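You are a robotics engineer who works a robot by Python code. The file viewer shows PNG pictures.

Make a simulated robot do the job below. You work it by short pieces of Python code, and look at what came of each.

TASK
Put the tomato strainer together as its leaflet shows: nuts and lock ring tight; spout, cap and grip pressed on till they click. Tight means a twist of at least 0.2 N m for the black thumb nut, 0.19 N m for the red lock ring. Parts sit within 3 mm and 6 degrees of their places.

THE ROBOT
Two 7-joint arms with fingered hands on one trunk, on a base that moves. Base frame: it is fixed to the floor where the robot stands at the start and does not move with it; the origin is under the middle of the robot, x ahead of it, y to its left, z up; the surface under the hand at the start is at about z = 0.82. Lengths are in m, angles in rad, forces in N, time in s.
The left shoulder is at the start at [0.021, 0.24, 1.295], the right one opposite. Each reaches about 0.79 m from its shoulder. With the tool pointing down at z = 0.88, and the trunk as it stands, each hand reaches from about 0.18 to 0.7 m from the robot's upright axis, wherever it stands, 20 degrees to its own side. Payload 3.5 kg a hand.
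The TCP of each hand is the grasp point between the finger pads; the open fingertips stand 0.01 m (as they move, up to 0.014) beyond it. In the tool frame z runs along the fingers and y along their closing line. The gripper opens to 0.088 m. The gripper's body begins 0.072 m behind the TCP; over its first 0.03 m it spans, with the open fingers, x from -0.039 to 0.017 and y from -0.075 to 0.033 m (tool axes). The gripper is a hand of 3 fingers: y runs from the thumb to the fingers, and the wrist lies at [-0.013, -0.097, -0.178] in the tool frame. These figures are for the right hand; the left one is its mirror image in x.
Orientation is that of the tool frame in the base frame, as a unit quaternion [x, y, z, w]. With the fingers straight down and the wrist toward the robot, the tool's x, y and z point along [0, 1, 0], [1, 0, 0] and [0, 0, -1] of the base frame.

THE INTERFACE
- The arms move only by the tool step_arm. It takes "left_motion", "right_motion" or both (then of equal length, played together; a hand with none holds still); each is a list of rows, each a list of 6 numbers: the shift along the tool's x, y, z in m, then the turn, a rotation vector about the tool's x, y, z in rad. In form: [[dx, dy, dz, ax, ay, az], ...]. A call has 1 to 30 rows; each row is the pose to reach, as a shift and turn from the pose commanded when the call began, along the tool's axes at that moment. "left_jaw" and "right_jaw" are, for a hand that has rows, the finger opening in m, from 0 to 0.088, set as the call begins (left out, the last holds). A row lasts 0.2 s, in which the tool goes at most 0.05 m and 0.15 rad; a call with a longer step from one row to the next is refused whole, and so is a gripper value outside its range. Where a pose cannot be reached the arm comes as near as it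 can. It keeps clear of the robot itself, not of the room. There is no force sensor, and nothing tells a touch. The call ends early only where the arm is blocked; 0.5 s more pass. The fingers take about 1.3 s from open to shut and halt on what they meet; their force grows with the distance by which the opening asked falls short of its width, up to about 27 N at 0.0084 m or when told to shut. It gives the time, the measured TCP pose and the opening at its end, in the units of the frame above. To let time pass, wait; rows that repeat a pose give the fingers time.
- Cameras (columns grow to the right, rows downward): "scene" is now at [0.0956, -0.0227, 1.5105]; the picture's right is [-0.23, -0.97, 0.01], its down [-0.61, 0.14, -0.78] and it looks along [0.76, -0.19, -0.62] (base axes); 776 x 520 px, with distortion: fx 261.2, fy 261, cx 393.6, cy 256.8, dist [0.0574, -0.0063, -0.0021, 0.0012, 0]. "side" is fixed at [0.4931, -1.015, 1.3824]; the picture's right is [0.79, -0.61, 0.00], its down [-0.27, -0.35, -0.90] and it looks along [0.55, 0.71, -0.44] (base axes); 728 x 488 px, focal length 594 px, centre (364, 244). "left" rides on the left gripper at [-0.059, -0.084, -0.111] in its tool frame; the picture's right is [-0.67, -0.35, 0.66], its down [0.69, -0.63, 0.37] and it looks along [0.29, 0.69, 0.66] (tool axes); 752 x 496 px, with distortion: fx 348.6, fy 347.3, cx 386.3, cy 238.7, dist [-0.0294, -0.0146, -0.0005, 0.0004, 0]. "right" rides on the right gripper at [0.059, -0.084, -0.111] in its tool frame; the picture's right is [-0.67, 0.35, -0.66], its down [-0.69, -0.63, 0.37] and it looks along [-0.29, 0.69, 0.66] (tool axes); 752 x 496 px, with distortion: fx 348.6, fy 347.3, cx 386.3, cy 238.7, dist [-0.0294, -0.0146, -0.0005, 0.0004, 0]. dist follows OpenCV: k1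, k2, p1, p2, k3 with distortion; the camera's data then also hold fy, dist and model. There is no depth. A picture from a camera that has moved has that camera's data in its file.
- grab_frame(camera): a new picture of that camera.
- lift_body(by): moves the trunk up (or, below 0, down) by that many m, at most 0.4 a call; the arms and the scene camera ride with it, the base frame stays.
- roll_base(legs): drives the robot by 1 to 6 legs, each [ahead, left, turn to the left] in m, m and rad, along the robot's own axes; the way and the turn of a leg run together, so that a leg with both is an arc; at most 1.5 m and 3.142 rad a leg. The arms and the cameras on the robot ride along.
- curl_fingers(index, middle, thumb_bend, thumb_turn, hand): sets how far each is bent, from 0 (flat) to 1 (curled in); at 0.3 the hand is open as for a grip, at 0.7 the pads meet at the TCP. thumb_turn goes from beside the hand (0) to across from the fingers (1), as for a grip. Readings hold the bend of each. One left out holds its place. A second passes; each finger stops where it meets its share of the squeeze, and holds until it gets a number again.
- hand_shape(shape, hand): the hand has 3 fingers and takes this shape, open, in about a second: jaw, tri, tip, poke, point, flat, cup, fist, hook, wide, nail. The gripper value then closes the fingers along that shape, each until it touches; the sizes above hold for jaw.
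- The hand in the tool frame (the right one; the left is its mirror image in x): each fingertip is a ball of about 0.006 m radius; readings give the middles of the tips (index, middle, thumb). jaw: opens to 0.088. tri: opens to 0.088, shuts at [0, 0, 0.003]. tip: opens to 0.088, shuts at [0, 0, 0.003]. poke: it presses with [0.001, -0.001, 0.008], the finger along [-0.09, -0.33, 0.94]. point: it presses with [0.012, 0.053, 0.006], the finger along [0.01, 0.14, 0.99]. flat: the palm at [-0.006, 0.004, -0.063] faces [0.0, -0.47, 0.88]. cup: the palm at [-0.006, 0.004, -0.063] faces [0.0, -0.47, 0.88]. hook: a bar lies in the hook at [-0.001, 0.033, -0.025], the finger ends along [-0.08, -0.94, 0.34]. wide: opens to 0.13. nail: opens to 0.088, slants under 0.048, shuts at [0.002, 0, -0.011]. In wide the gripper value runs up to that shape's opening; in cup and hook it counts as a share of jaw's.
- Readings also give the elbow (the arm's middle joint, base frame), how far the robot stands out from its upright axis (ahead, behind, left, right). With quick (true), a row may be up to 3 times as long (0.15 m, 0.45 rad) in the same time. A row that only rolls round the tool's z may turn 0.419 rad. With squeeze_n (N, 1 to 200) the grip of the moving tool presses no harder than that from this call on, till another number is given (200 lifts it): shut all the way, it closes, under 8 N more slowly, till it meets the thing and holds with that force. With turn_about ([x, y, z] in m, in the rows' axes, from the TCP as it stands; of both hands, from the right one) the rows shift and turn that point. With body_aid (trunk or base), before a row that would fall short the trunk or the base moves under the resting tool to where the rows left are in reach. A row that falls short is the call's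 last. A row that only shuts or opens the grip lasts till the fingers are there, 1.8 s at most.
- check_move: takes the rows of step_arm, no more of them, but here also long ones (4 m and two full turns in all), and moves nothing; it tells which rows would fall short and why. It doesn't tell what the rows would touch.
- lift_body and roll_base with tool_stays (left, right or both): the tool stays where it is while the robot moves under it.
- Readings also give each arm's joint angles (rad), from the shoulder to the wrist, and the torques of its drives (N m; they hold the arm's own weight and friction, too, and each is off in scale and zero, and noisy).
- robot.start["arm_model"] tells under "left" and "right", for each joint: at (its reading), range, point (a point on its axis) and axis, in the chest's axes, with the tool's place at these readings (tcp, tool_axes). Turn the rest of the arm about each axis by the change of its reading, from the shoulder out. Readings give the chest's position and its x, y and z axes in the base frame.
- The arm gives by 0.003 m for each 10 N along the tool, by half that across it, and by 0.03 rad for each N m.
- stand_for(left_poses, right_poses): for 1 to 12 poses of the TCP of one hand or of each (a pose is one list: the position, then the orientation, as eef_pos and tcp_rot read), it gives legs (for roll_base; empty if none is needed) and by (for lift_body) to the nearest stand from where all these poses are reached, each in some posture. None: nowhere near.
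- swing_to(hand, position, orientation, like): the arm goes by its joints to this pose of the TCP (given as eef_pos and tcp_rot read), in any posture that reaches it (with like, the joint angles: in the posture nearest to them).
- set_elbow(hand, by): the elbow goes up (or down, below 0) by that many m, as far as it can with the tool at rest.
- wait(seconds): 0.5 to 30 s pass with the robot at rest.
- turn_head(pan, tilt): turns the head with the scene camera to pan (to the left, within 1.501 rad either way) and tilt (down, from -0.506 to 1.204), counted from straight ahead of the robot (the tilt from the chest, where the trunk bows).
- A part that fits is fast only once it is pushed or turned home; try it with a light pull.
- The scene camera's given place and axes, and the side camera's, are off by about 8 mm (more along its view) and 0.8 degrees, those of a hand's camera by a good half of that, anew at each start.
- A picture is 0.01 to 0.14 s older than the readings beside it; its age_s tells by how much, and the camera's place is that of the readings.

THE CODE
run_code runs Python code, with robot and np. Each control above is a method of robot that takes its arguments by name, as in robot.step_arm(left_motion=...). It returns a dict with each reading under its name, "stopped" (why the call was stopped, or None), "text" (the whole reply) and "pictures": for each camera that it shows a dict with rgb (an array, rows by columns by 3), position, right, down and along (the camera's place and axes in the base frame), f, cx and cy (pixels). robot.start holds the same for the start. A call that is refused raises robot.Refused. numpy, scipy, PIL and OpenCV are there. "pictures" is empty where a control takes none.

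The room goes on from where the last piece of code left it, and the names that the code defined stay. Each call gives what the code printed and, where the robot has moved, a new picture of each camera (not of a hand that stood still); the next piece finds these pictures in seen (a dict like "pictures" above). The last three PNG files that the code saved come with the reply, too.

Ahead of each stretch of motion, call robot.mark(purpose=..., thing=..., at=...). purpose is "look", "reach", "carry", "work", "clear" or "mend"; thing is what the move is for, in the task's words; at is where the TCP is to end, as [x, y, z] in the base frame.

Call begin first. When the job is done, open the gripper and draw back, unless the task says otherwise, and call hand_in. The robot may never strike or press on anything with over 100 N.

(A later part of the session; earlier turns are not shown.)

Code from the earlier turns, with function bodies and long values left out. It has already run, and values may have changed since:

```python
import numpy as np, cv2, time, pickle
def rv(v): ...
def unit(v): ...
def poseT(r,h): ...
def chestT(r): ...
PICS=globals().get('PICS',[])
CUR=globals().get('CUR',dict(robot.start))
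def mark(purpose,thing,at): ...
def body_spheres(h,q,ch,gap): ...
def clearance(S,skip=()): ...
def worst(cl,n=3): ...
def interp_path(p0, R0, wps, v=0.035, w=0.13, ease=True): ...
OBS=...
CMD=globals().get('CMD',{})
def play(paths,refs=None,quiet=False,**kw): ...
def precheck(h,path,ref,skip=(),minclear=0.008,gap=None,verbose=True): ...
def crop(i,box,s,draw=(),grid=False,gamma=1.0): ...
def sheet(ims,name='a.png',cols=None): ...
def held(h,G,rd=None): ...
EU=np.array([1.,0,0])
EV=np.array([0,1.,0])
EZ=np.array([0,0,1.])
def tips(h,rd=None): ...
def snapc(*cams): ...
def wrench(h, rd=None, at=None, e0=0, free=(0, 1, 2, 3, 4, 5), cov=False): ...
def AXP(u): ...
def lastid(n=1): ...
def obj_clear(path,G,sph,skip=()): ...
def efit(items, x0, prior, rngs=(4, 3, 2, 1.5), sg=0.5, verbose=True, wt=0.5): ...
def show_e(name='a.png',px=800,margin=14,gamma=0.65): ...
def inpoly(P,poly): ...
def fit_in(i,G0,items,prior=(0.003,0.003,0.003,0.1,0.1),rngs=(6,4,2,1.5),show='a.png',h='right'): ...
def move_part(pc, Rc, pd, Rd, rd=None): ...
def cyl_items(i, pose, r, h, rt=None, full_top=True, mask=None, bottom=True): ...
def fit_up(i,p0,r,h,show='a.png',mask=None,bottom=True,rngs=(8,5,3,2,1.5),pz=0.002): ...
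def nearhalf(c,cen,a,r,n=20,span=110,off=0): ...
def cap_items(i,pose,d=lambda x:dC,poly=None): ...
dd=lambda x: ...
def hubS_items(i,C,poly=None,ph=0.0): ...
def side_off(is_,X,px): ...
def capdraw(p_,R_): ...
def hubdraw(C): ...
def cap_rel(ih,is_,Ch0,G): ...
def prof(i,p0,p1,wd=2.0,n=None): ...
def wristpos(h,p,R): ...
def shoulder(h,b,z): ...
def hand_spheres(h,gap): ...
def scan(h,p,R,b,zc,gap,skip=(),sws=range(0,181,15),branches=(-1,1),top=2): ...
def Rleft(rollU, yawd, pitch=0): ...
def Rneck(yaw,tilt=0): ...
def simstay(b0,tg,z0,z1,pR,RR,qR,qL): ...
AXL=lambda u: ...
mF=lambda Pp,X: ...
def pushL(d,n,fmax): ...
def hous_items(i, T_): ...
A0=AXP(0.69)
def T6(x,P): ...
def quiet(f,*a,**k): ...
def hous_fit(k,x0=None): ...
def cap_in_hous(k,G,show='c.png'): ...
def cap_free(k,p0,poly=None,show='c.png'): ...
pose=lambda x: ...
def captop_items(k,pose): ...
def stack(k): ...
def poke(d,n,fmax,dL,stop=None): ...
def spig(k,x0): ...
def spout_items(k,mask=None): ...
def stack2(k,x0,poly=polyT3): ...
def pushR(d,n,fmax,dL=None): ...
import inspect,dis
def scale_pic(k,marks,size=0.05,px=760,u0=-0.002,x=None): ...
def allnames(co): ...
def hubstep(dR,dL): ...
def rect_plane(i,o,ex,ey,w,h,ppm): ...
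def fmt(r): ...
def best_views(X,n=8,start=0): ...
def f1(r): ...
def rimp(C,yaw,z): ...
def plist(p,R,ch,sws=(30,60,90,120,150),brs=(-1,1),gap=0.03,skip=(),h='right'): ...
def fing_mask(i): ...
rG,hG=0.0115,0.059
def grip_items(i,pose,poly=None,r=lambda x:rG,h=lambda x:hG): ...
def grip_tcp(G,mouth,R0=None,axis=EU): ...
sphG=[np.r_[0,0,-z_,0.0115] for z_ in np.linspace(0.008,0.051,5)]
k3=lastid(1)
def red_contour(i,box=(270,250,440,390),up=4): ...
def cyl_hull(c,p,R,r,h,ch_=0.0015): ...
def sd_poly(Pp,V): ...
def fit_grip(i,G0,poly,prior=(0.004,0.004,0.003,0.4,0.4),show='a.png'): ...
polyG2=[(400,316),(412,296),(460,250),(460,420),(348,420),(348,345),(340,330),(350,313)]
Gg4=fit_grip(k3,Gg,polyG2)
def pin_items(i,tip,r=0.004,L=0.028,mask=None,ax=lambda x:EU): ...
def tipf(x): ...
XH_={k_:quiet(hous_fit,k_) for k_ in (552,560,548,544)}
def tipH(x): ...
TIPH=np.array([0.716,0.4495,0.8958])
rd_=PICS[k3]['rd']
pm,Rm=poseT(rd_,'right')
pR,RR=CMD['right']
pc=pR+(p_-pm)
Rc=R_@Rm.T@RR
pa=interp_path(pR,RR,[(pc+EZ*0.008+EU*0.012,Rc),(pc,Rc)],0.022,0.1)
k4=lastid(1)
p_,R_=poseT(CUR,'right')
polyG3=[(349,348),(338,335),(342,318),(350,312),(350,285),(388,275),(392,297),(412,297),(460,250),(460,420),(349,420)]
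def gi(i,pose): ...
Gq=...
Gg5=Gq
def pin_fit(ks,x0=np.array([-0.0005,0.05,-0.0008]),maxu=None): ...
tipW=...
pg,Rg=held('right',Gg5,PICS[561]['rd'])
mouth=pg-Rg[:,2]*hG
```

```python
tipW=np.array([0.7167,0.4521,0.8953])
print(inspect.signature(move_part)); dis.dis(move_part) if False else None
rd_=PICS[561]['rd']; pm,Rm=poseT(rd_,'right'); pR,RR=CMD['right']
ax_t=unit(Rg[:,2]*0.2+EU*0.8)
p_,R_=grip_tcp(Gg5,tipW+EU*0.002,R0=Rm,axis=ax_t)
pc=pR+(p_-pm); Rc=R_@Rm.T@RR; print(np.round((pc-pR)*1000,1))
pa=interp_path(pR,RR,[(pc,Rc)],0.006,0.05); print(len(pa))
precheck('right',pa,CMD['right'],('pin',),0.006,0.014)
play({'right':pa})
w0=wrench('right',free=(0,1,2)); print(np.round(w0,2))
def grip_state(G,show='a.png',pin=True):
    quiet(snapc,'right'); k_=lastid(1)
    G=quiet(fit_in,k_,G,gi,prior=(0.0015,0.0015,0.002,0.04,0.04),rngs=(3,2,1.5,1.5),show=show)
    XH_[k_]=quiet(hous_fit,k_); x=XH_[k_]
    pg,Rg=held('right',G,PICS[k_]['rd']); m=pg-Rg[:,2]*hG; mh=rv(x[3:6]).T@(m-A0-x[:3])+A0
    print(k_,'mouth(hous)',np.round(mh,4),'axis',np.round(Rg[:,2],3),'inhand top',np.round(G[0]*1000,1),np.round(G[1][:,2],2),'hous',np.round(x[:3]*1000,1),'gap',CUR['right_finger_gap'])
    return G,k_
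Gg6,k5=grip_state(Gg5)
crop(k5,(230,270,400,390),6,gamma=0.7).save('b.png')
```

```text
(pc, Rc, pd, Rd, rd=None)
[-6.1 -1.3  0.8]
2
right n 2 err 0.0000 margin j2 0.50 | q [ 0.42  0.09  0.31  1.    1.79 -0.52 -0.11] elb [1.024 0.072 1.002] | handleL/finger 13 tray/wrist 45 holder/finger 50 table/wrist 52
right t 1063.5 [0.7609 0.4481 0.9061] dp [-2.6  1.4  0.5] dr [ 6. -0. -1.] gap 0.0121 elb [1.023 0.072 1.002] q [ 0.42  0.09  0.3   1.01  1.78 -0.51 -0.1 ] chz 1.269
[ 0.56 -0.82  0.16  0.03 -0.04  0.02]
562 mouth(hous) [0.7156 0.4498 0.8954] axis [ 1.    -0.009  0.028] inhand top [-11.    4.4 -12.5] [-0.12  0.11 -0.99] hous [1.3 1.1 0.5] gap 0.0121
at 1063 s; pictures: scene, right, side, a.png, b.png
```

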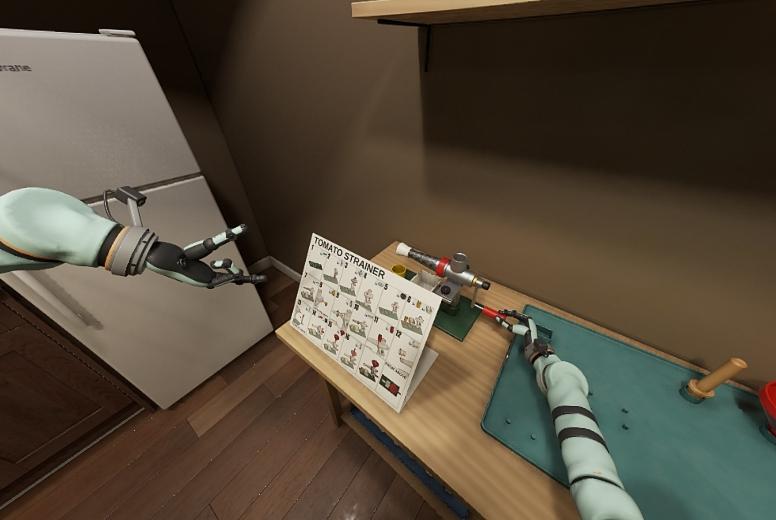

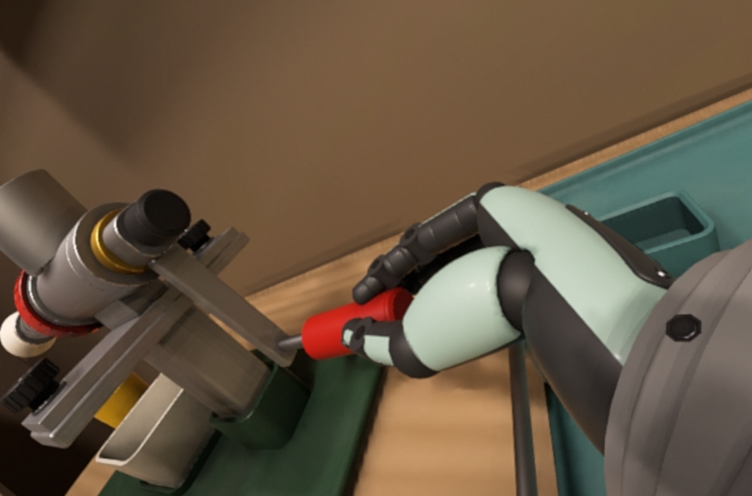

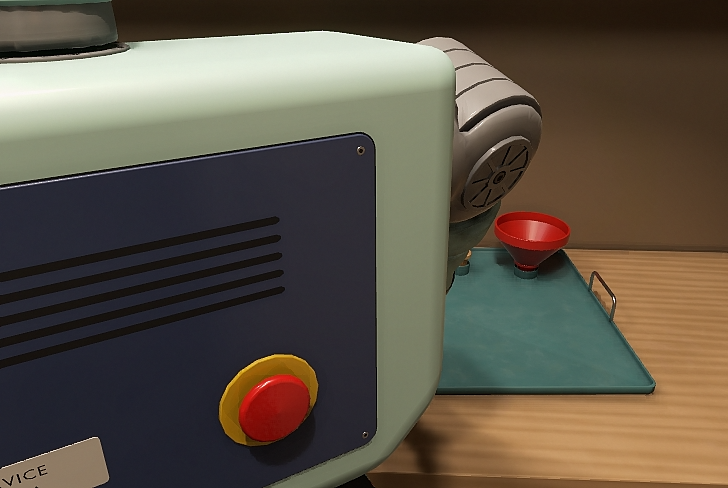

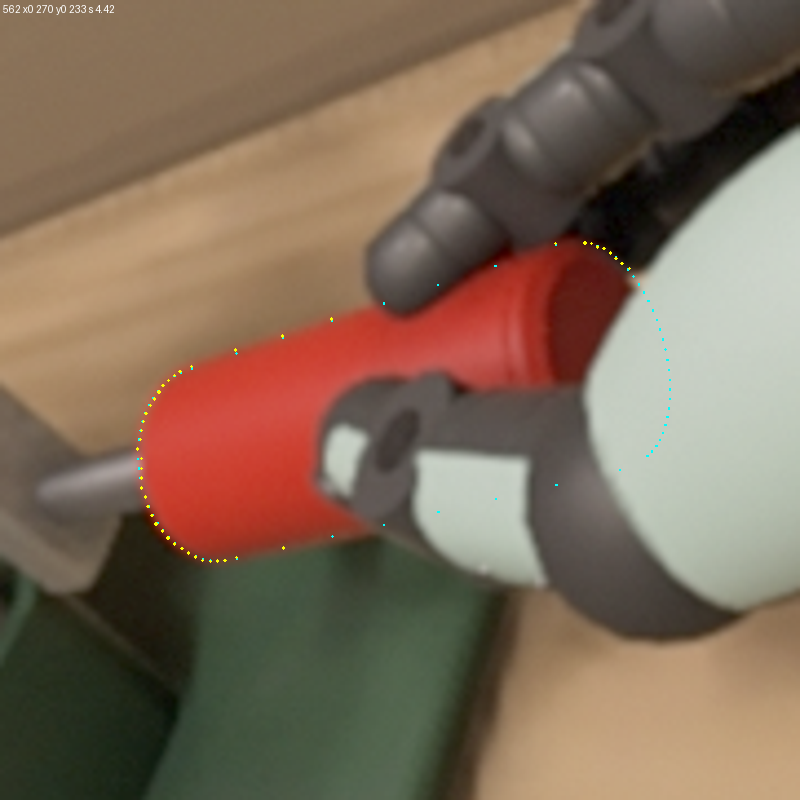

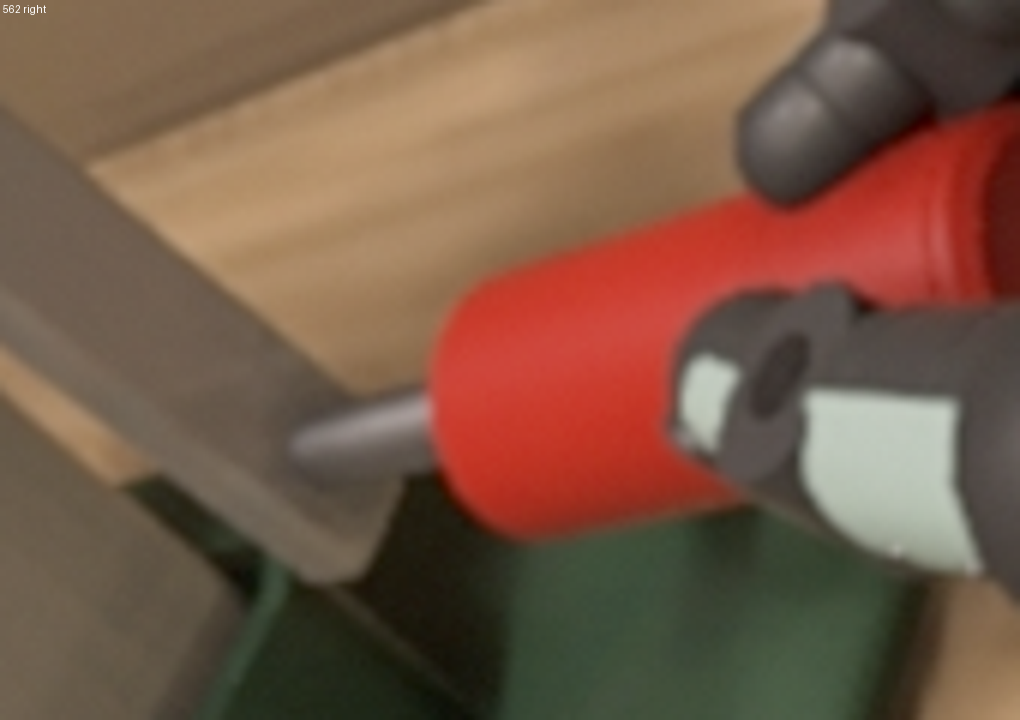

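```python
mark('work','red grip',poseT(CUR,'right')[0]-EU*0.027)
def gstep(d,n=1,fmax=3,rows=1,**kw):
    global Gg6
    for j in range(n):
        pR,RR=CMD['right']
        quiet(play,{'right':[(pR+np.array(d)*(i_+1)/rows,RR) for i_ in range(rows)]},**kw); kw={}
        F=wrench('right',free=(0,1,2))[:3]-w0[:3]; print('F',np.round(F,1),end=' ')
        Gg6,k_=grip_state(Gg6)
        if np.linalg.norm(F)>fmax: break
    crop(k_,(230,270,400,390),6,gamma=0.7).save('b.png')
    return k_
k6=gstep(-EU*0.003,2,2.5)
```

```text
F [-0.4  0.5  0.1] 563 mouth(hous) [0.7142 0.45   0.8966] axis [ 0.999 -0.009  0.031] inhand top [-10.9   4.3 -12.5] [-0.11  0.11 -0.99] hous [ 0.7  1.  -0.6] gap 0.0121
F [-1.1  1.  -0.2] 564 mouth(hous) [0.7115 0.4485 0.8962] axis [ 0.999 -0.008  0.04 ] inhand top [-10.6   4.3 -12.5] [-0.11  0.11 -0.99] hous [ 0.6  0.2 -1.1] gap 0.0121
at 1065 s; pictures: scene, right, side, a.png, b.png
```

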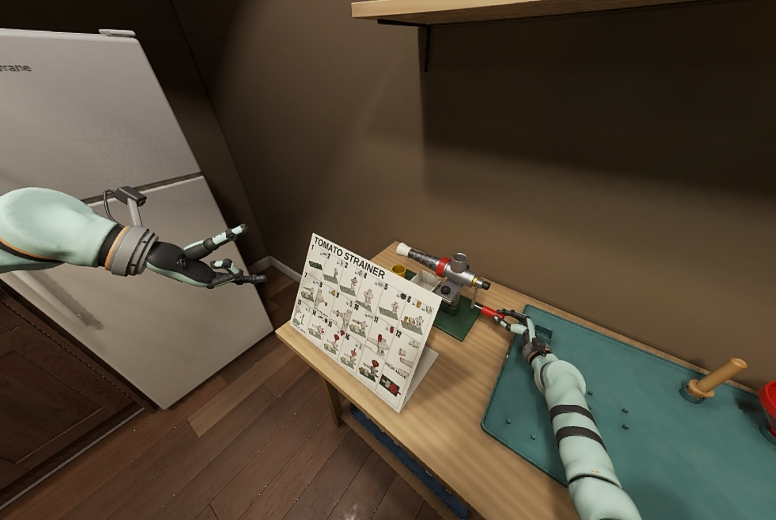

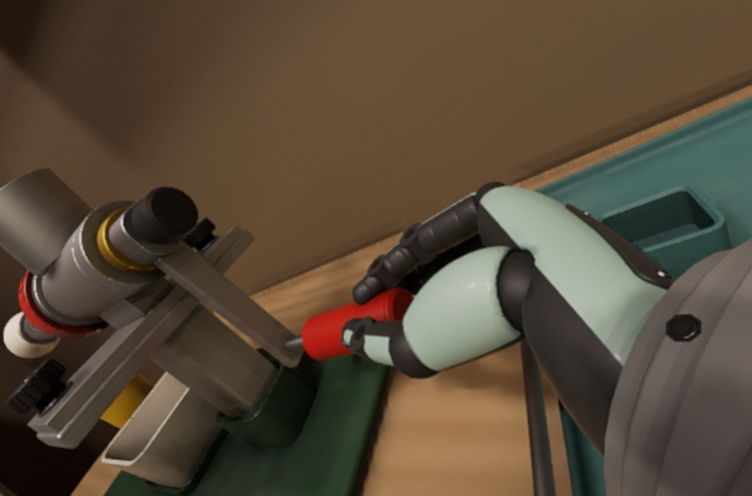

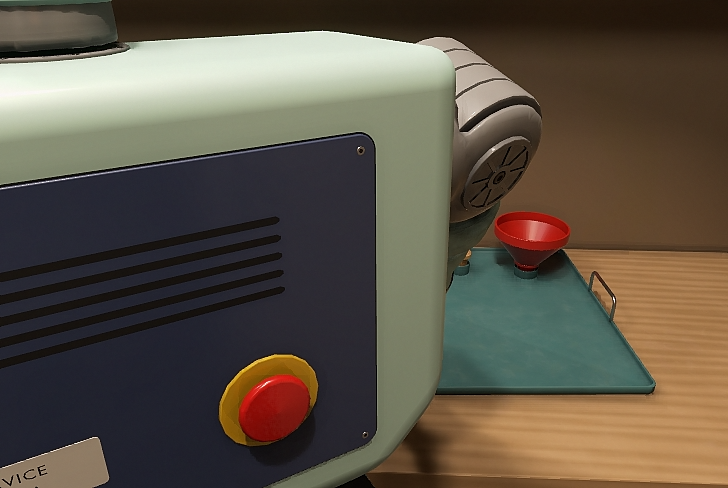

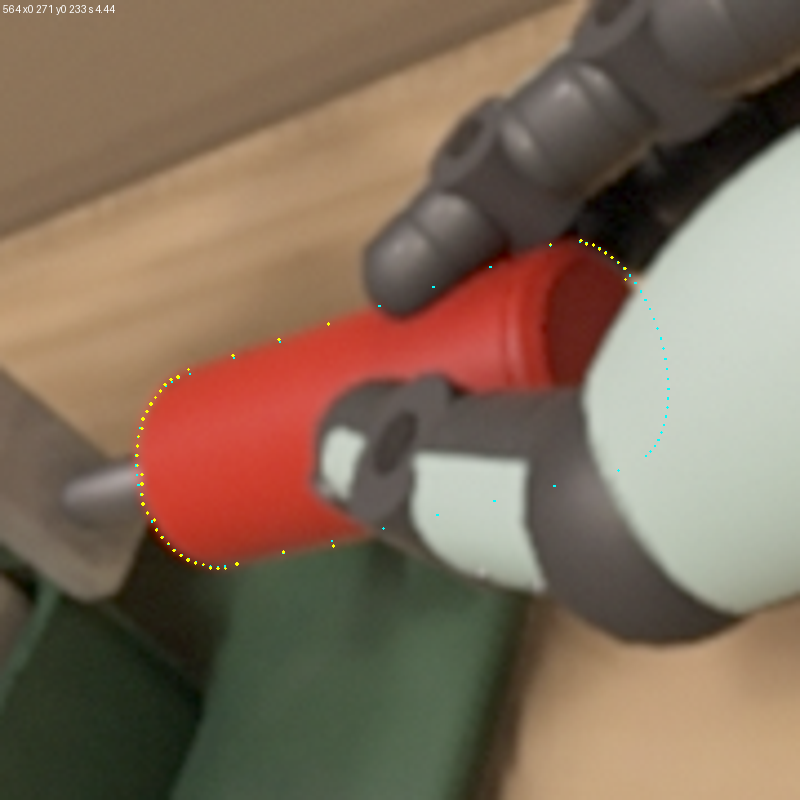

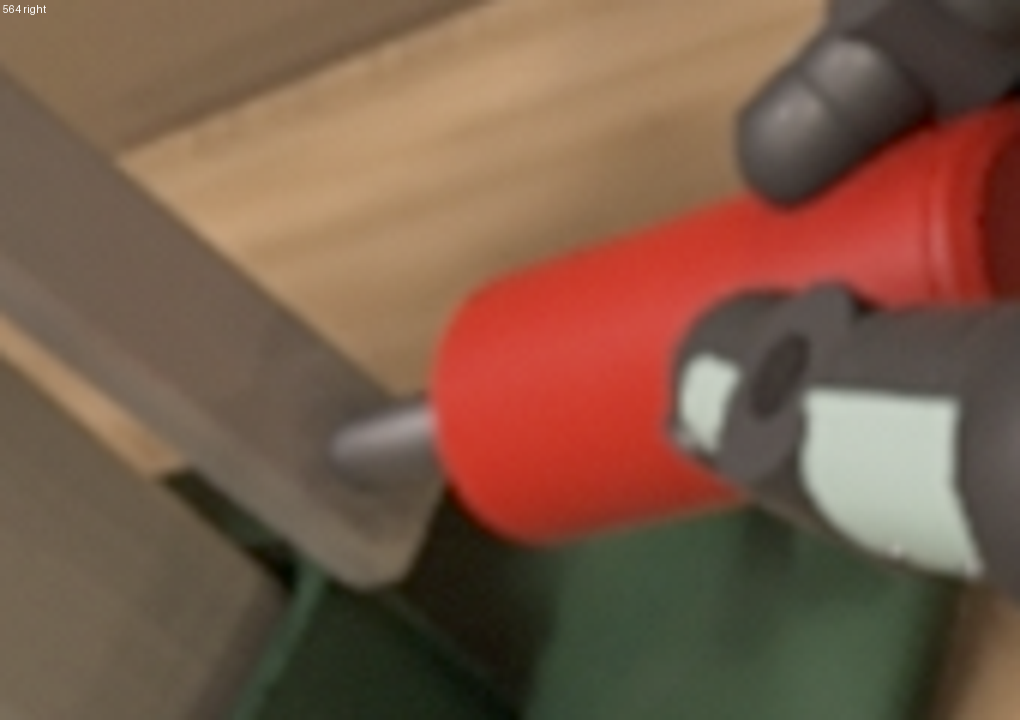

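```python
k6=gstep(-EU*0.006+np.array([0,0.0002,-0.0003]),3,3.0,rows=2)
```

```text
F [-2.   2.1 -0.3] 565 mouth(hous) [0.705  0.4481 0.8954] axis [0.998 0.    0.058] inhand top [-10.4   4.4 -13. ] [-0.08  0.12 -0.99] hous [-0.7  0.3 -0.2] gap 0.0121
F [-2.2 -0.3  1.1] 566 mouth(hous) [0.7014 0.4481 0.8951] axis [ 0.999 -0.     0.055] inhand top [-10.4   4.2 -13.5] [-0.09  0.12 -0.99] hous [-0.2  1.4 -0.5] gap 0.0121
F [-7.7  1.4  0.2] 567 mouth(hous) [0.701  0.448  0.8944] axis [0.999 0.008 0.054] inhand top [-10.2   4.1 -14.2] [-0.09  0.12 -0.99] hous [-0.7  1.3  0.4] gap 0.0122
at 1068 s; pictures: scene, right, left, side, a.png, b.png
```

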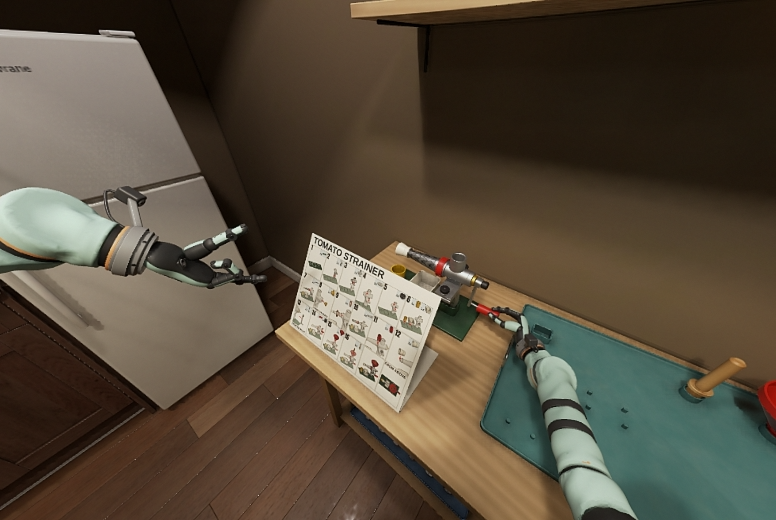

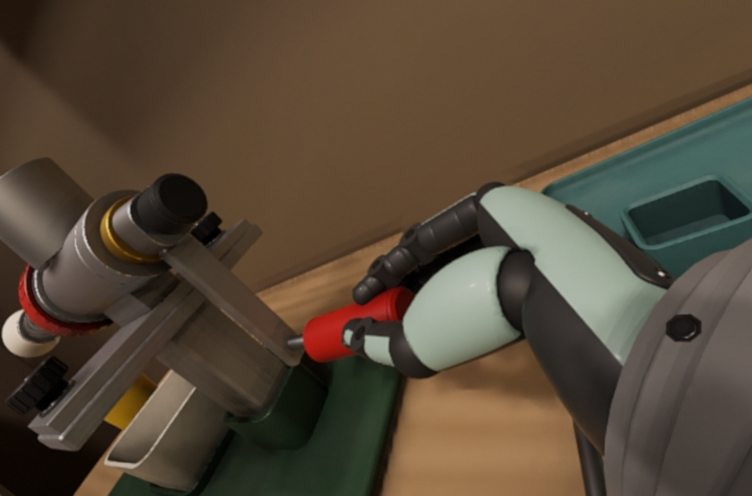

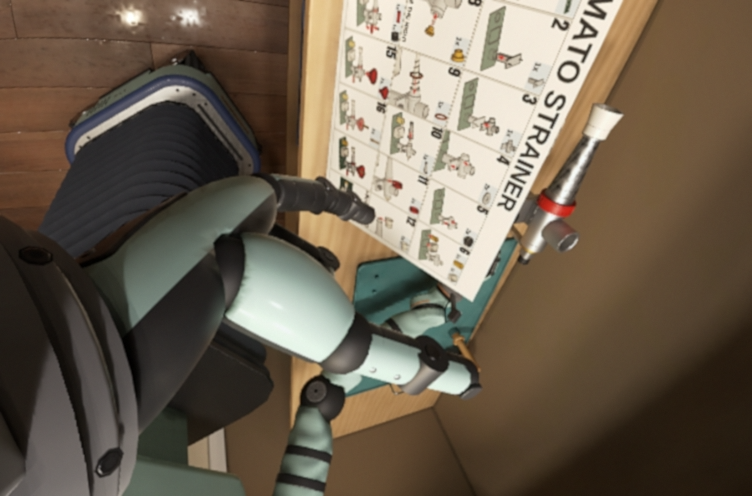

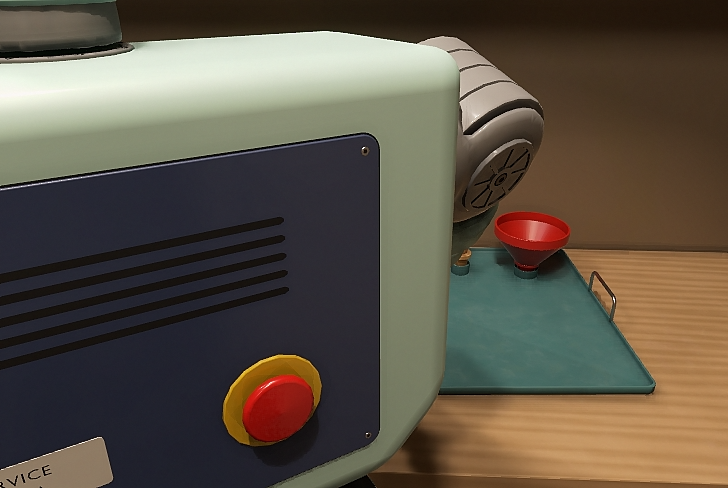

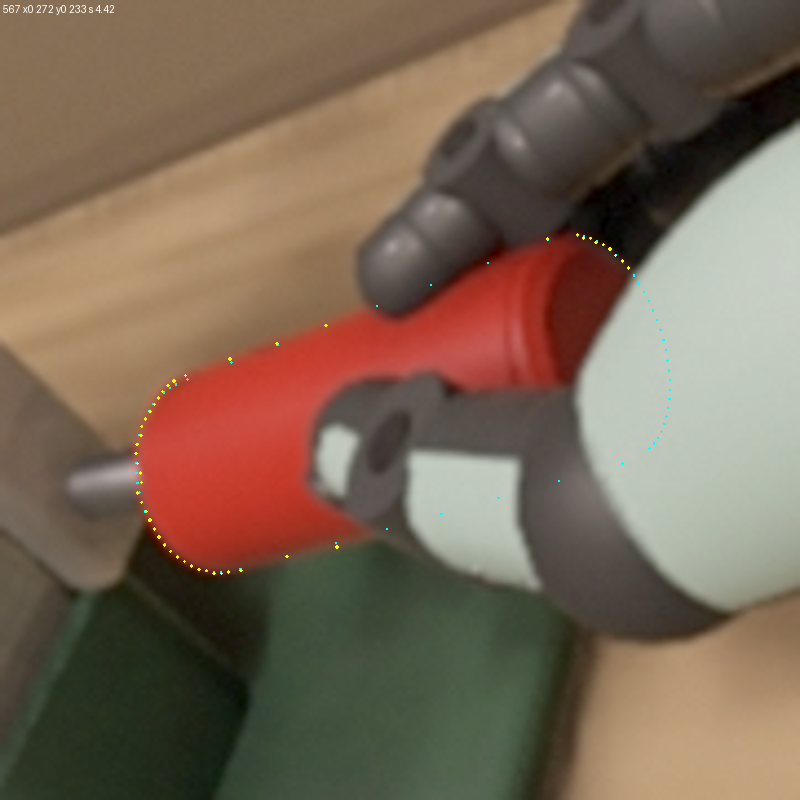

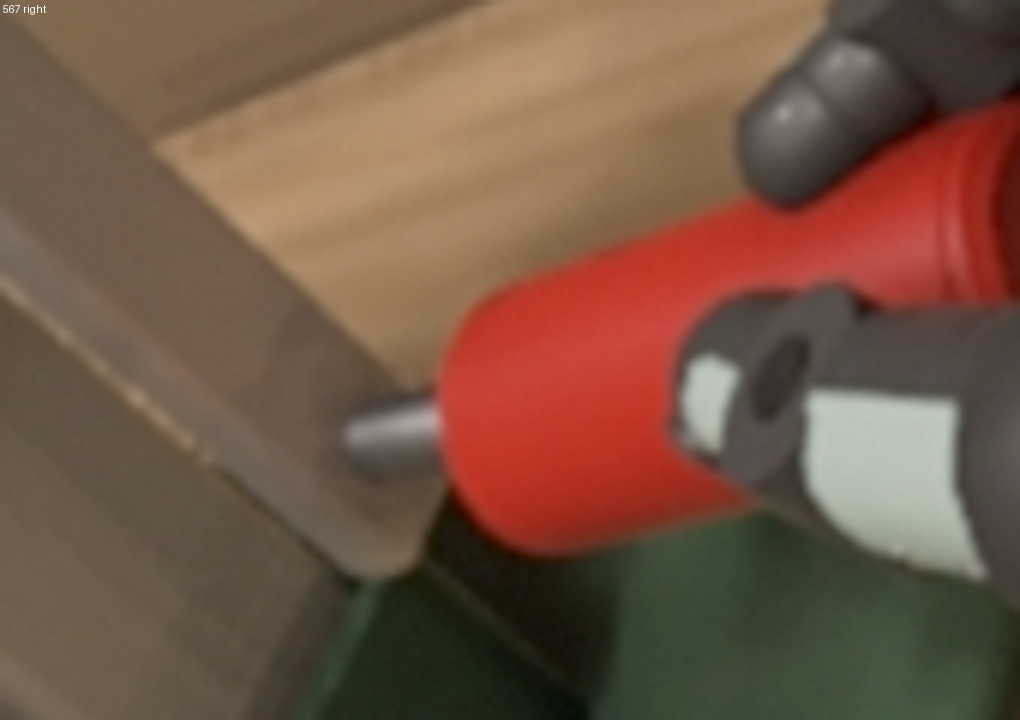

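```python
mark('mend','red grip',poseT(CUR,'right')[0]-EZ*0.007)
print(worst(clearance(body_spheres('right',np.array(CUR['right_joint angles']),chestT(CUR),0.014),('pin','karm'))))
k6=gstep(np.array([0.003,0,-0.003]),1,9); im1=crop(k6,(260,290,360,380),7,gamma=0.7)
k6=gstep(np.array([0.0,0,-0.003]),1,9); im2=crop(k6,(260,290,360,380),7,gamma=0.7)
sheet([im1,im2],'b.png',2)
```

```text
handleL/finger 15 tray/wrist 46 table/wrist 53
F [-1.8  0.6 -0.9] 568 mouth(hous) [0.6973 0.4484 0.895 ] axis [ 1.    -0.026 -0.004] inhand top [-10.7   2.9 -13.4] [-0.15  0.09 -0.99] hous [ 0.4  1.7 -0.8] gap 0.0122
F [-0.8  0.6 -2.2] 569 mouth(hous) [0.6975 0.4488 0.8953] axis [ 0.998 -0.038 -0.047] inhand top [-10.9   2.  -13.5] [-0.19  0.08 -0.98] hous [ 0.7  1.5 -1.1] gap 0.0121
at 1069 s; pictures: scene, right, left, side, a.png, b.png
```

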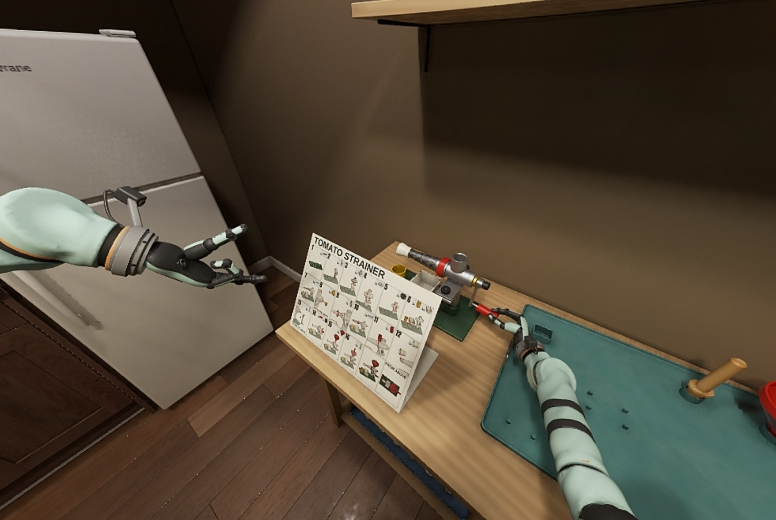

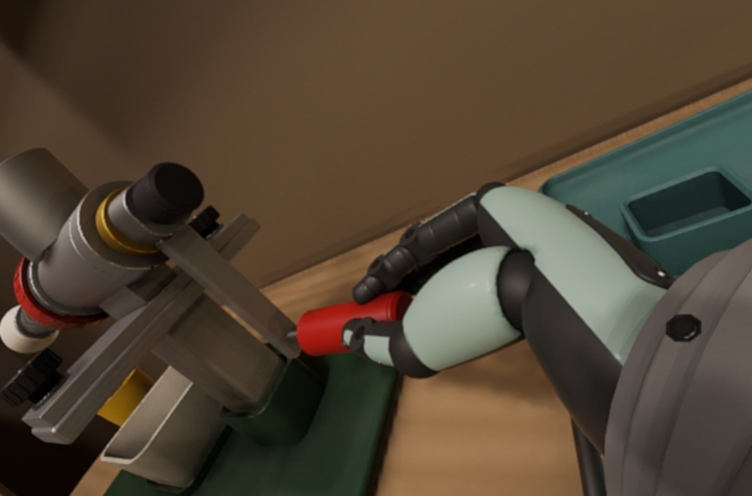

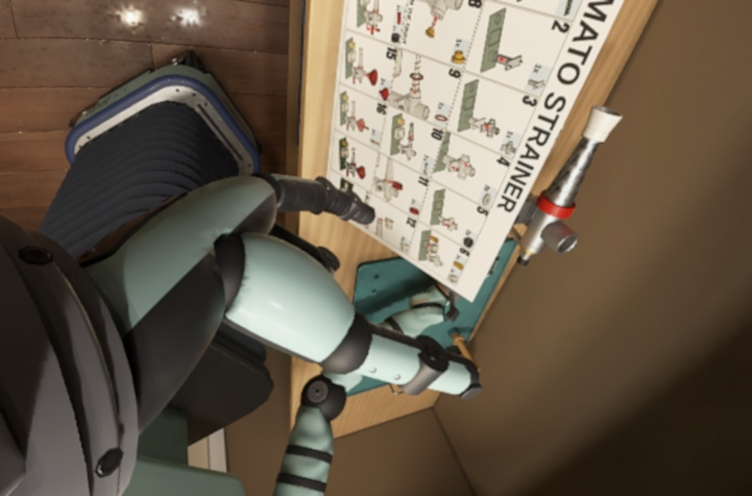

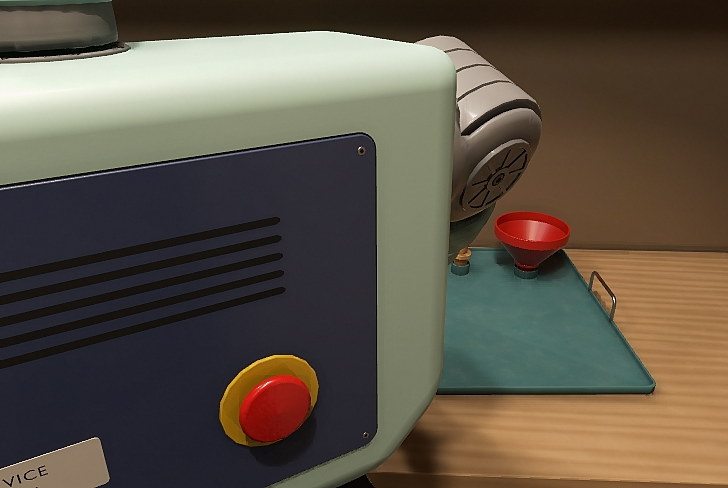

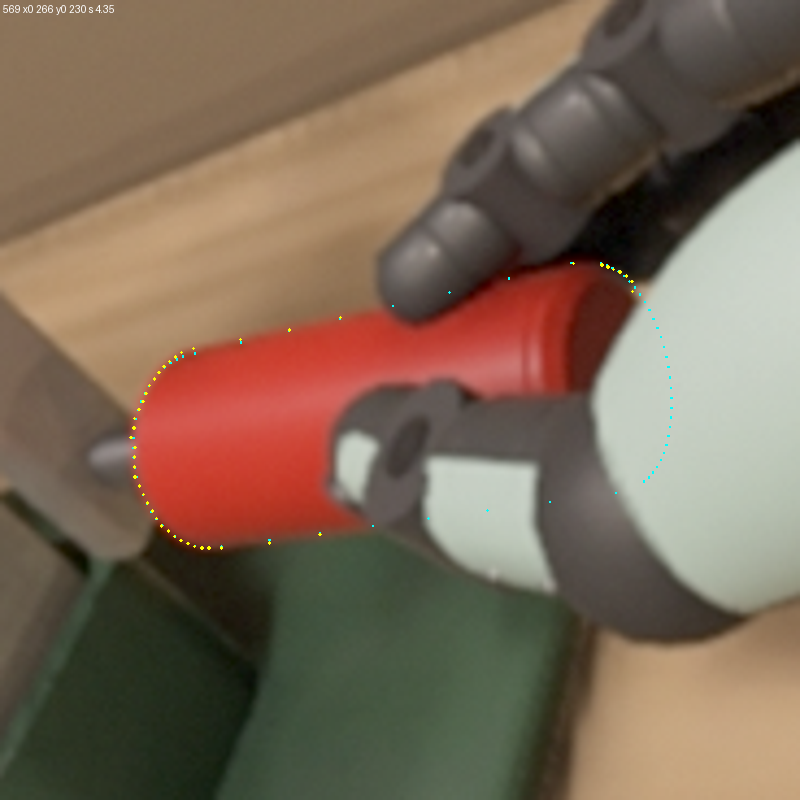

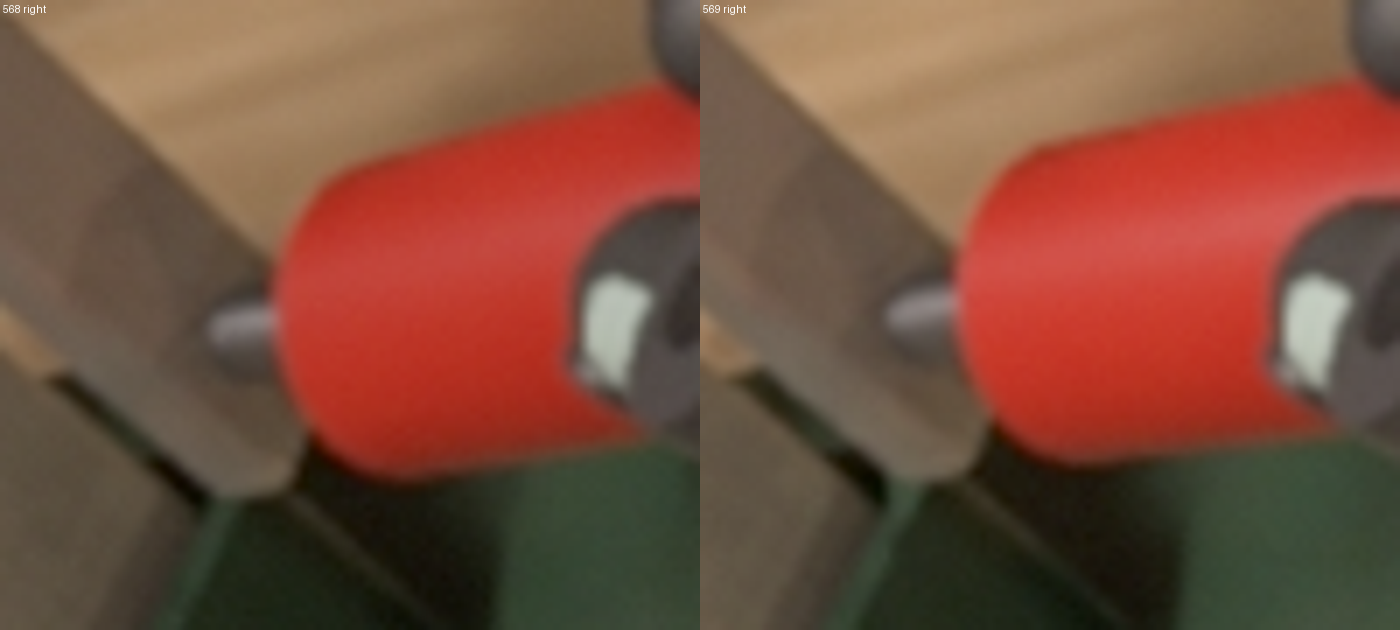

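```python
mark('work','red grip',poseT(CUR,'right')[0]-EU*0.016)
k6=gstep(np.array([-0.004,0.0003,0.0004]),4,4.5)
```

```text
F [-2.5  1.8 -1.8] 570 mouth(hous) [0.695  0.4487 0.8957] axis [ 0.998 -0.038 -0.041] inhand top [-10.8   1.9 -13.9] [-0.18  0.08 -0.98] hous [ 0.6  0.4 -0.9] gap 0.0121
F [-1.5  0.4 -1.1] 571 mouth(hous) [0.6911 0.4487 0.8961] axis [ 0.998 -0.039 -0.042] inhand top [-10.6   1.7 -14.2] [-0.18  0.08 -0.98] hous [2.3 2.1 0.8] gap 0.0121
F [-1.6  0.4 -1.6] 572 mouth(hous) [0.687  0.4489 0.8966] axis [ 0.998 -0.038 -0.04 ] inhand top [-10.4   1.5 -14.3] [-0.18  0.08 -0.98] hous [ 0.3  1.1 -0.4] gap 0.0121
F [-1.8  0.9 -1.6] 573 mouth(hous) [0.6825 0.4497 0.8971] axis [ 0.998 -0.04  -0.04 ] inhand top [-10.4   1.4 -14.5] [-0.18  0.08 -0.98] hous [ 0.2  0.4 -1.2] gap 0.0121
at 1071 s; pictures: scene, right, side, a.png, b.png
```

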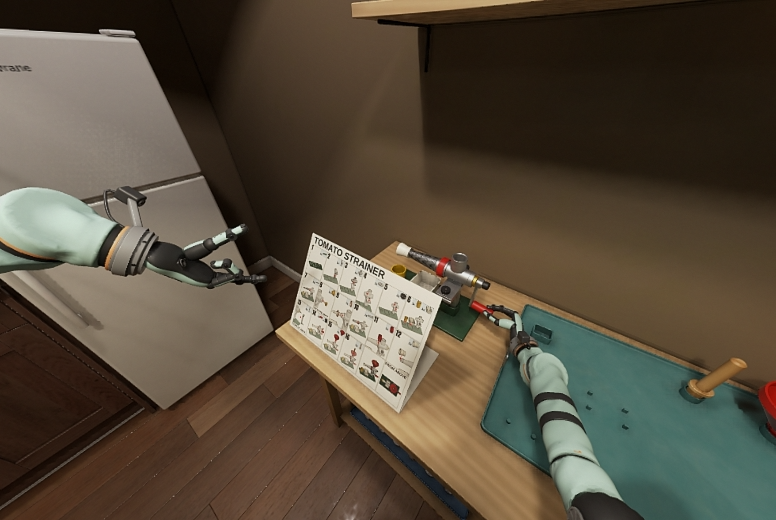

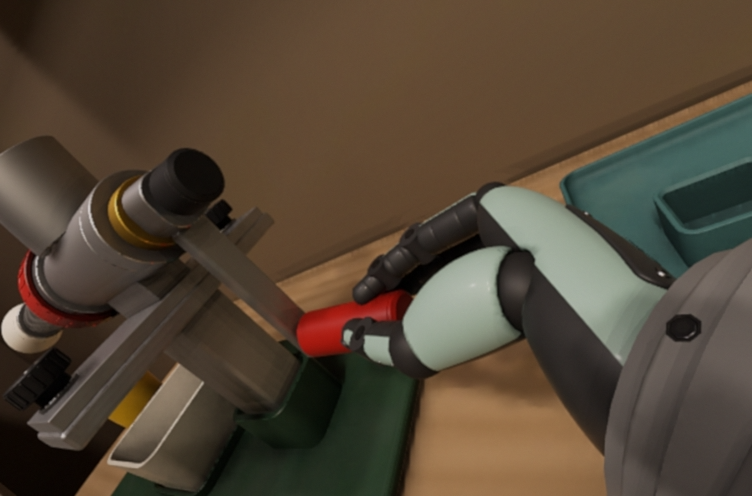

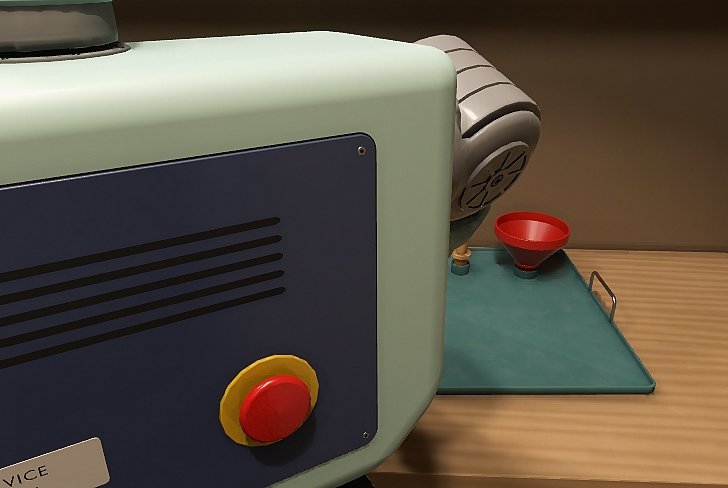

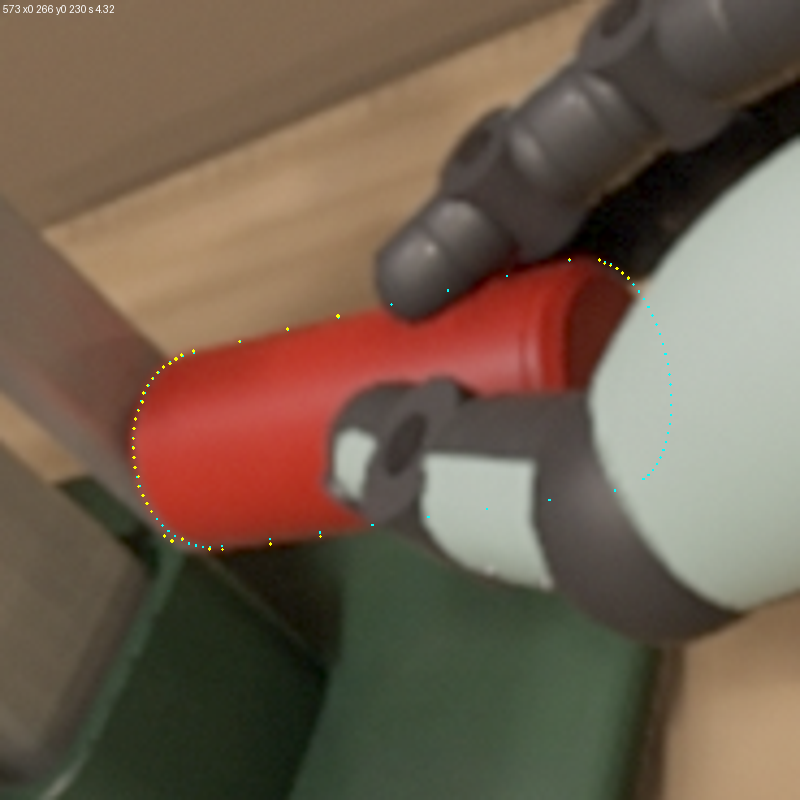

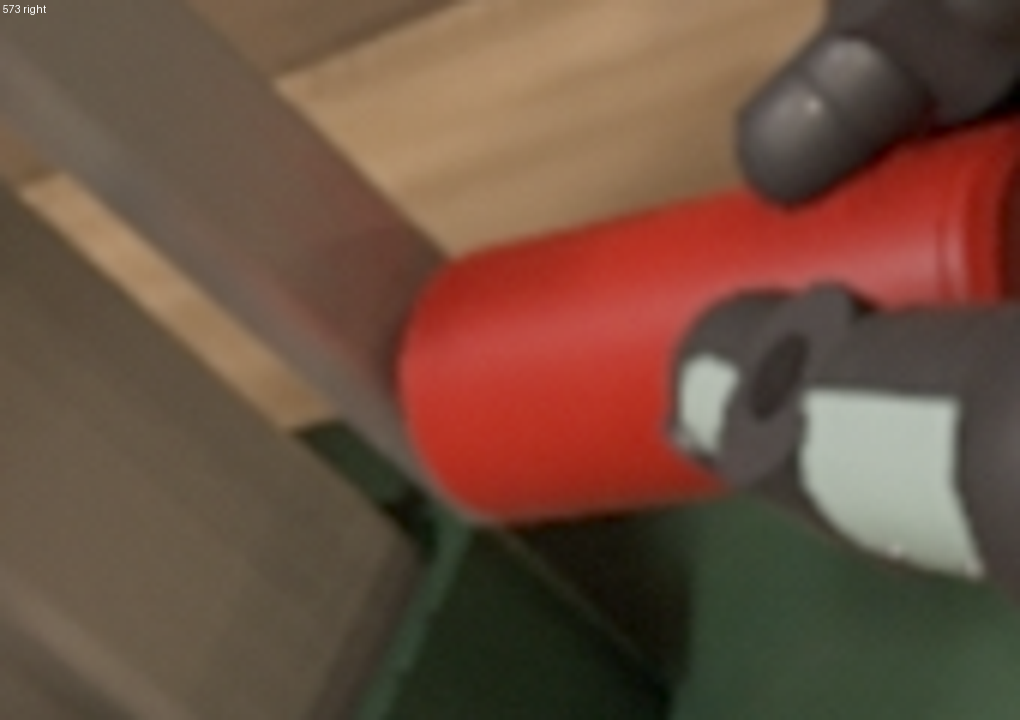

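```python
def crank_R(x): return rv(EV*x[0])@rv(EU*x[1])
def arm_pt(x,u,v,l): return AXP(0.686+x[2])+crank_R(x)@np.array([u,v,-l])
def arm_items(i):
    xh=XH_[i]; ls=np.linspace(0.03,0.078,16)
    return [(i,lambda x:T6(xh,np.array([arm_pt(x,-0.0015,0.007,l) for l in ls])),None),(i,lambda x:T6(xh,np.array([arm_pt(x,-0.0070,-0.007,l) for l in ls+0.012])),None)]
def arm_fit(i,x0,rngs=(3,2,1.5)):
    return quiet(efit,arm_items(i),np.array(x0),(0.03,0.02,0.001),rngs=rngs)
xa_=np.array([0.0,0.05,0]); ims=[]
for k_,t_ in ((561,0),(562,0),(564,0.01),(567,0.1),(569,0.1),(573,0.1)):
    xa_=arm_fit(k_,[t_,0.045,0],rngs=(5,3,2,1.5)); print(k_,np.round(xa_,4),'face at pin',np.round(arm_pt(xa_,-0.0015,0,0.0959),4))
show_e('b.png')
```

```text
561 [-0.0093  0.052   0.0001] face at pin [0.6855 0.45   0.8947]
562 [-0.0159  0.0569  0.0004] face at pin [0.6864 0.4505 0.8947]
564 [-0.0041  0.0552  0.0003] face at pin [0.6852 0.4503 0.8947]
567 [ 0.1053  0.0405 -0.0005] face at pin [0.6739 0.4489 0.8954]
569 [ 0.1079  0.0385 -0.0007] face at pin [0.6735 0.4487 0.8954]
573 [0.081  0.059  0.0001] face at pin [0.6768 0.4507 0.8952]
at 1071 s; pictures: b.png
```

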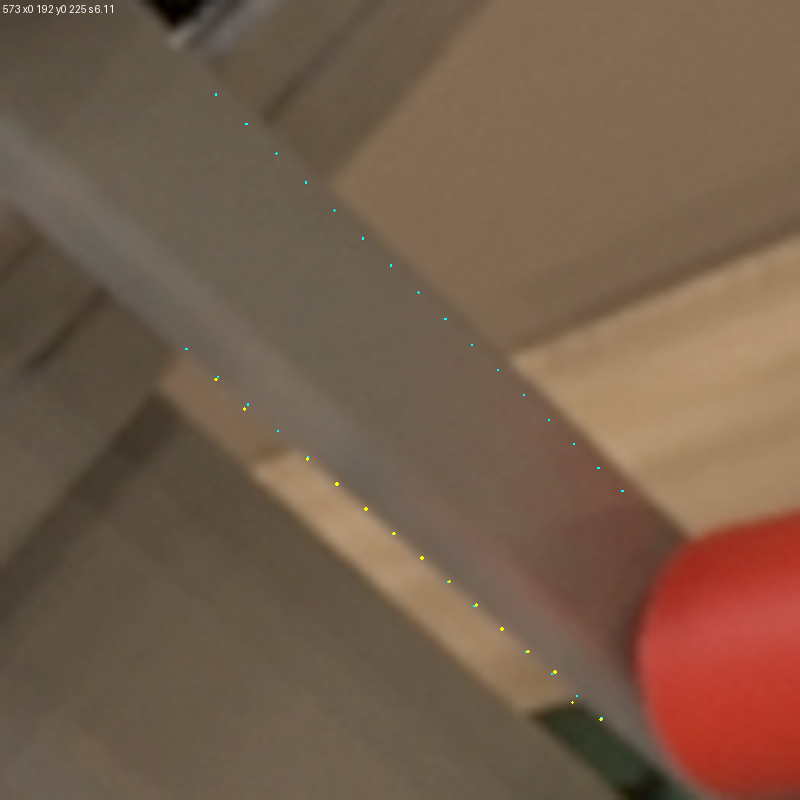

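```python
def gap_arm(k_,G,t0=0.1):
    x=XH_[k_]; pg,Rg=held('right',G,PICS[k_]['rd']); m=pg-Rg[:,2]*hG; mh=rv(x[3:6]).T@(m-A0-x[:3])+A0
    sw=np.arcsin((mh[1]-0.445)/0.0959); ls=np.linspace(0.042,0.088,20)
    it=[(k_,lambda y:T6(x,np.array([arm_pt([y[0],sw,0],-0.007,-0.007,l) for l in ls])),None)]
    y=quiet(efit,it,np.array([t0]),(0.05,),rngs=(4,2,1.5))
    return round(float(np.degrees(y[0])),1),round(float((mh[0]-arm_pt([y[0],sw,0],-0.0015,0,0.0959)[0])*1000),1)
print(gap_arm(573,Gg6))
def gpress(d,n,fmax,t0=0.1,**kw):
    global Gg6
    for j in range(n):
        pR,RR=CMD['right']
        quiet(play,{'right':[(pR+np.array(d),RR)]},**kw); kw={}
        F=wrench('right',free=(0,1,2))[:3]-w0[:3]; print('F',np.round(F,1),end=' ')
        Gg6,k_=grip_state(Gg6); print('     tilt,gap',gap_arm(k_,Gg6,t0))
        if np.linalg.norm(F)>fmax: break
    crop(k_,(230,270,430,390),5,gamma=0.7).save('b.png')
    return k_
k6=gpress(np.array([-0.0025,0,0.0003]),4,7,squeeze_n=14)
```

```text
(3.6, 4.0)
F [-3.3  1.  -0.8] 574 mouth(hous) [0.6826 0.4489 0.8972] axis [ 0.999 -0.033 -0.034] inhand top [-10.4   1.2 -15.3] [-0.18  0.08 -0.98] hous [-0.5  0.6 -0.5] gap 0.0124
     tilt,gap (6.8, 9.5)
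F [-4.3  0.9 -0.5] 575 mouth(hous) [0.682  0.4483 0.8974] axis [ 0.999 -0.03  -0.042] inhand top [-10.1   1.2 -15.7] [-0.18  0.09 -0.98] hous [-0.2  0.5 -0.1] gap 0.0124
     tilt,gap (7.6, 10.1)
F [-6.   0.4 -0.2] 576 mouth(hous) [0.6802 0.448  0.8982] axis [ 0.998 -0.027 -0.061] inhand top [-10.3   0.7 -16.1] [-0.2   0.09 -0.97] hous [-0.6  1.   0.7] gap 0.0124
     tilt,gap (7.6, 8.3)
F [-5.8 -0.5 -0.1] 577 mouth(hous) [0.6794 0.4471 0.898 ] axis [ 0.997 -0.025 -0.076] inhand top [-11.5  -0.1 -17. ] [-0.22  0.09 -0.97] hous [-1.2  1.2  1.4] gap 0.0125
     tilt,gap (6.9, 6.4)
at 1074 s; pictures: scene, right, side, a.png, b.png
```

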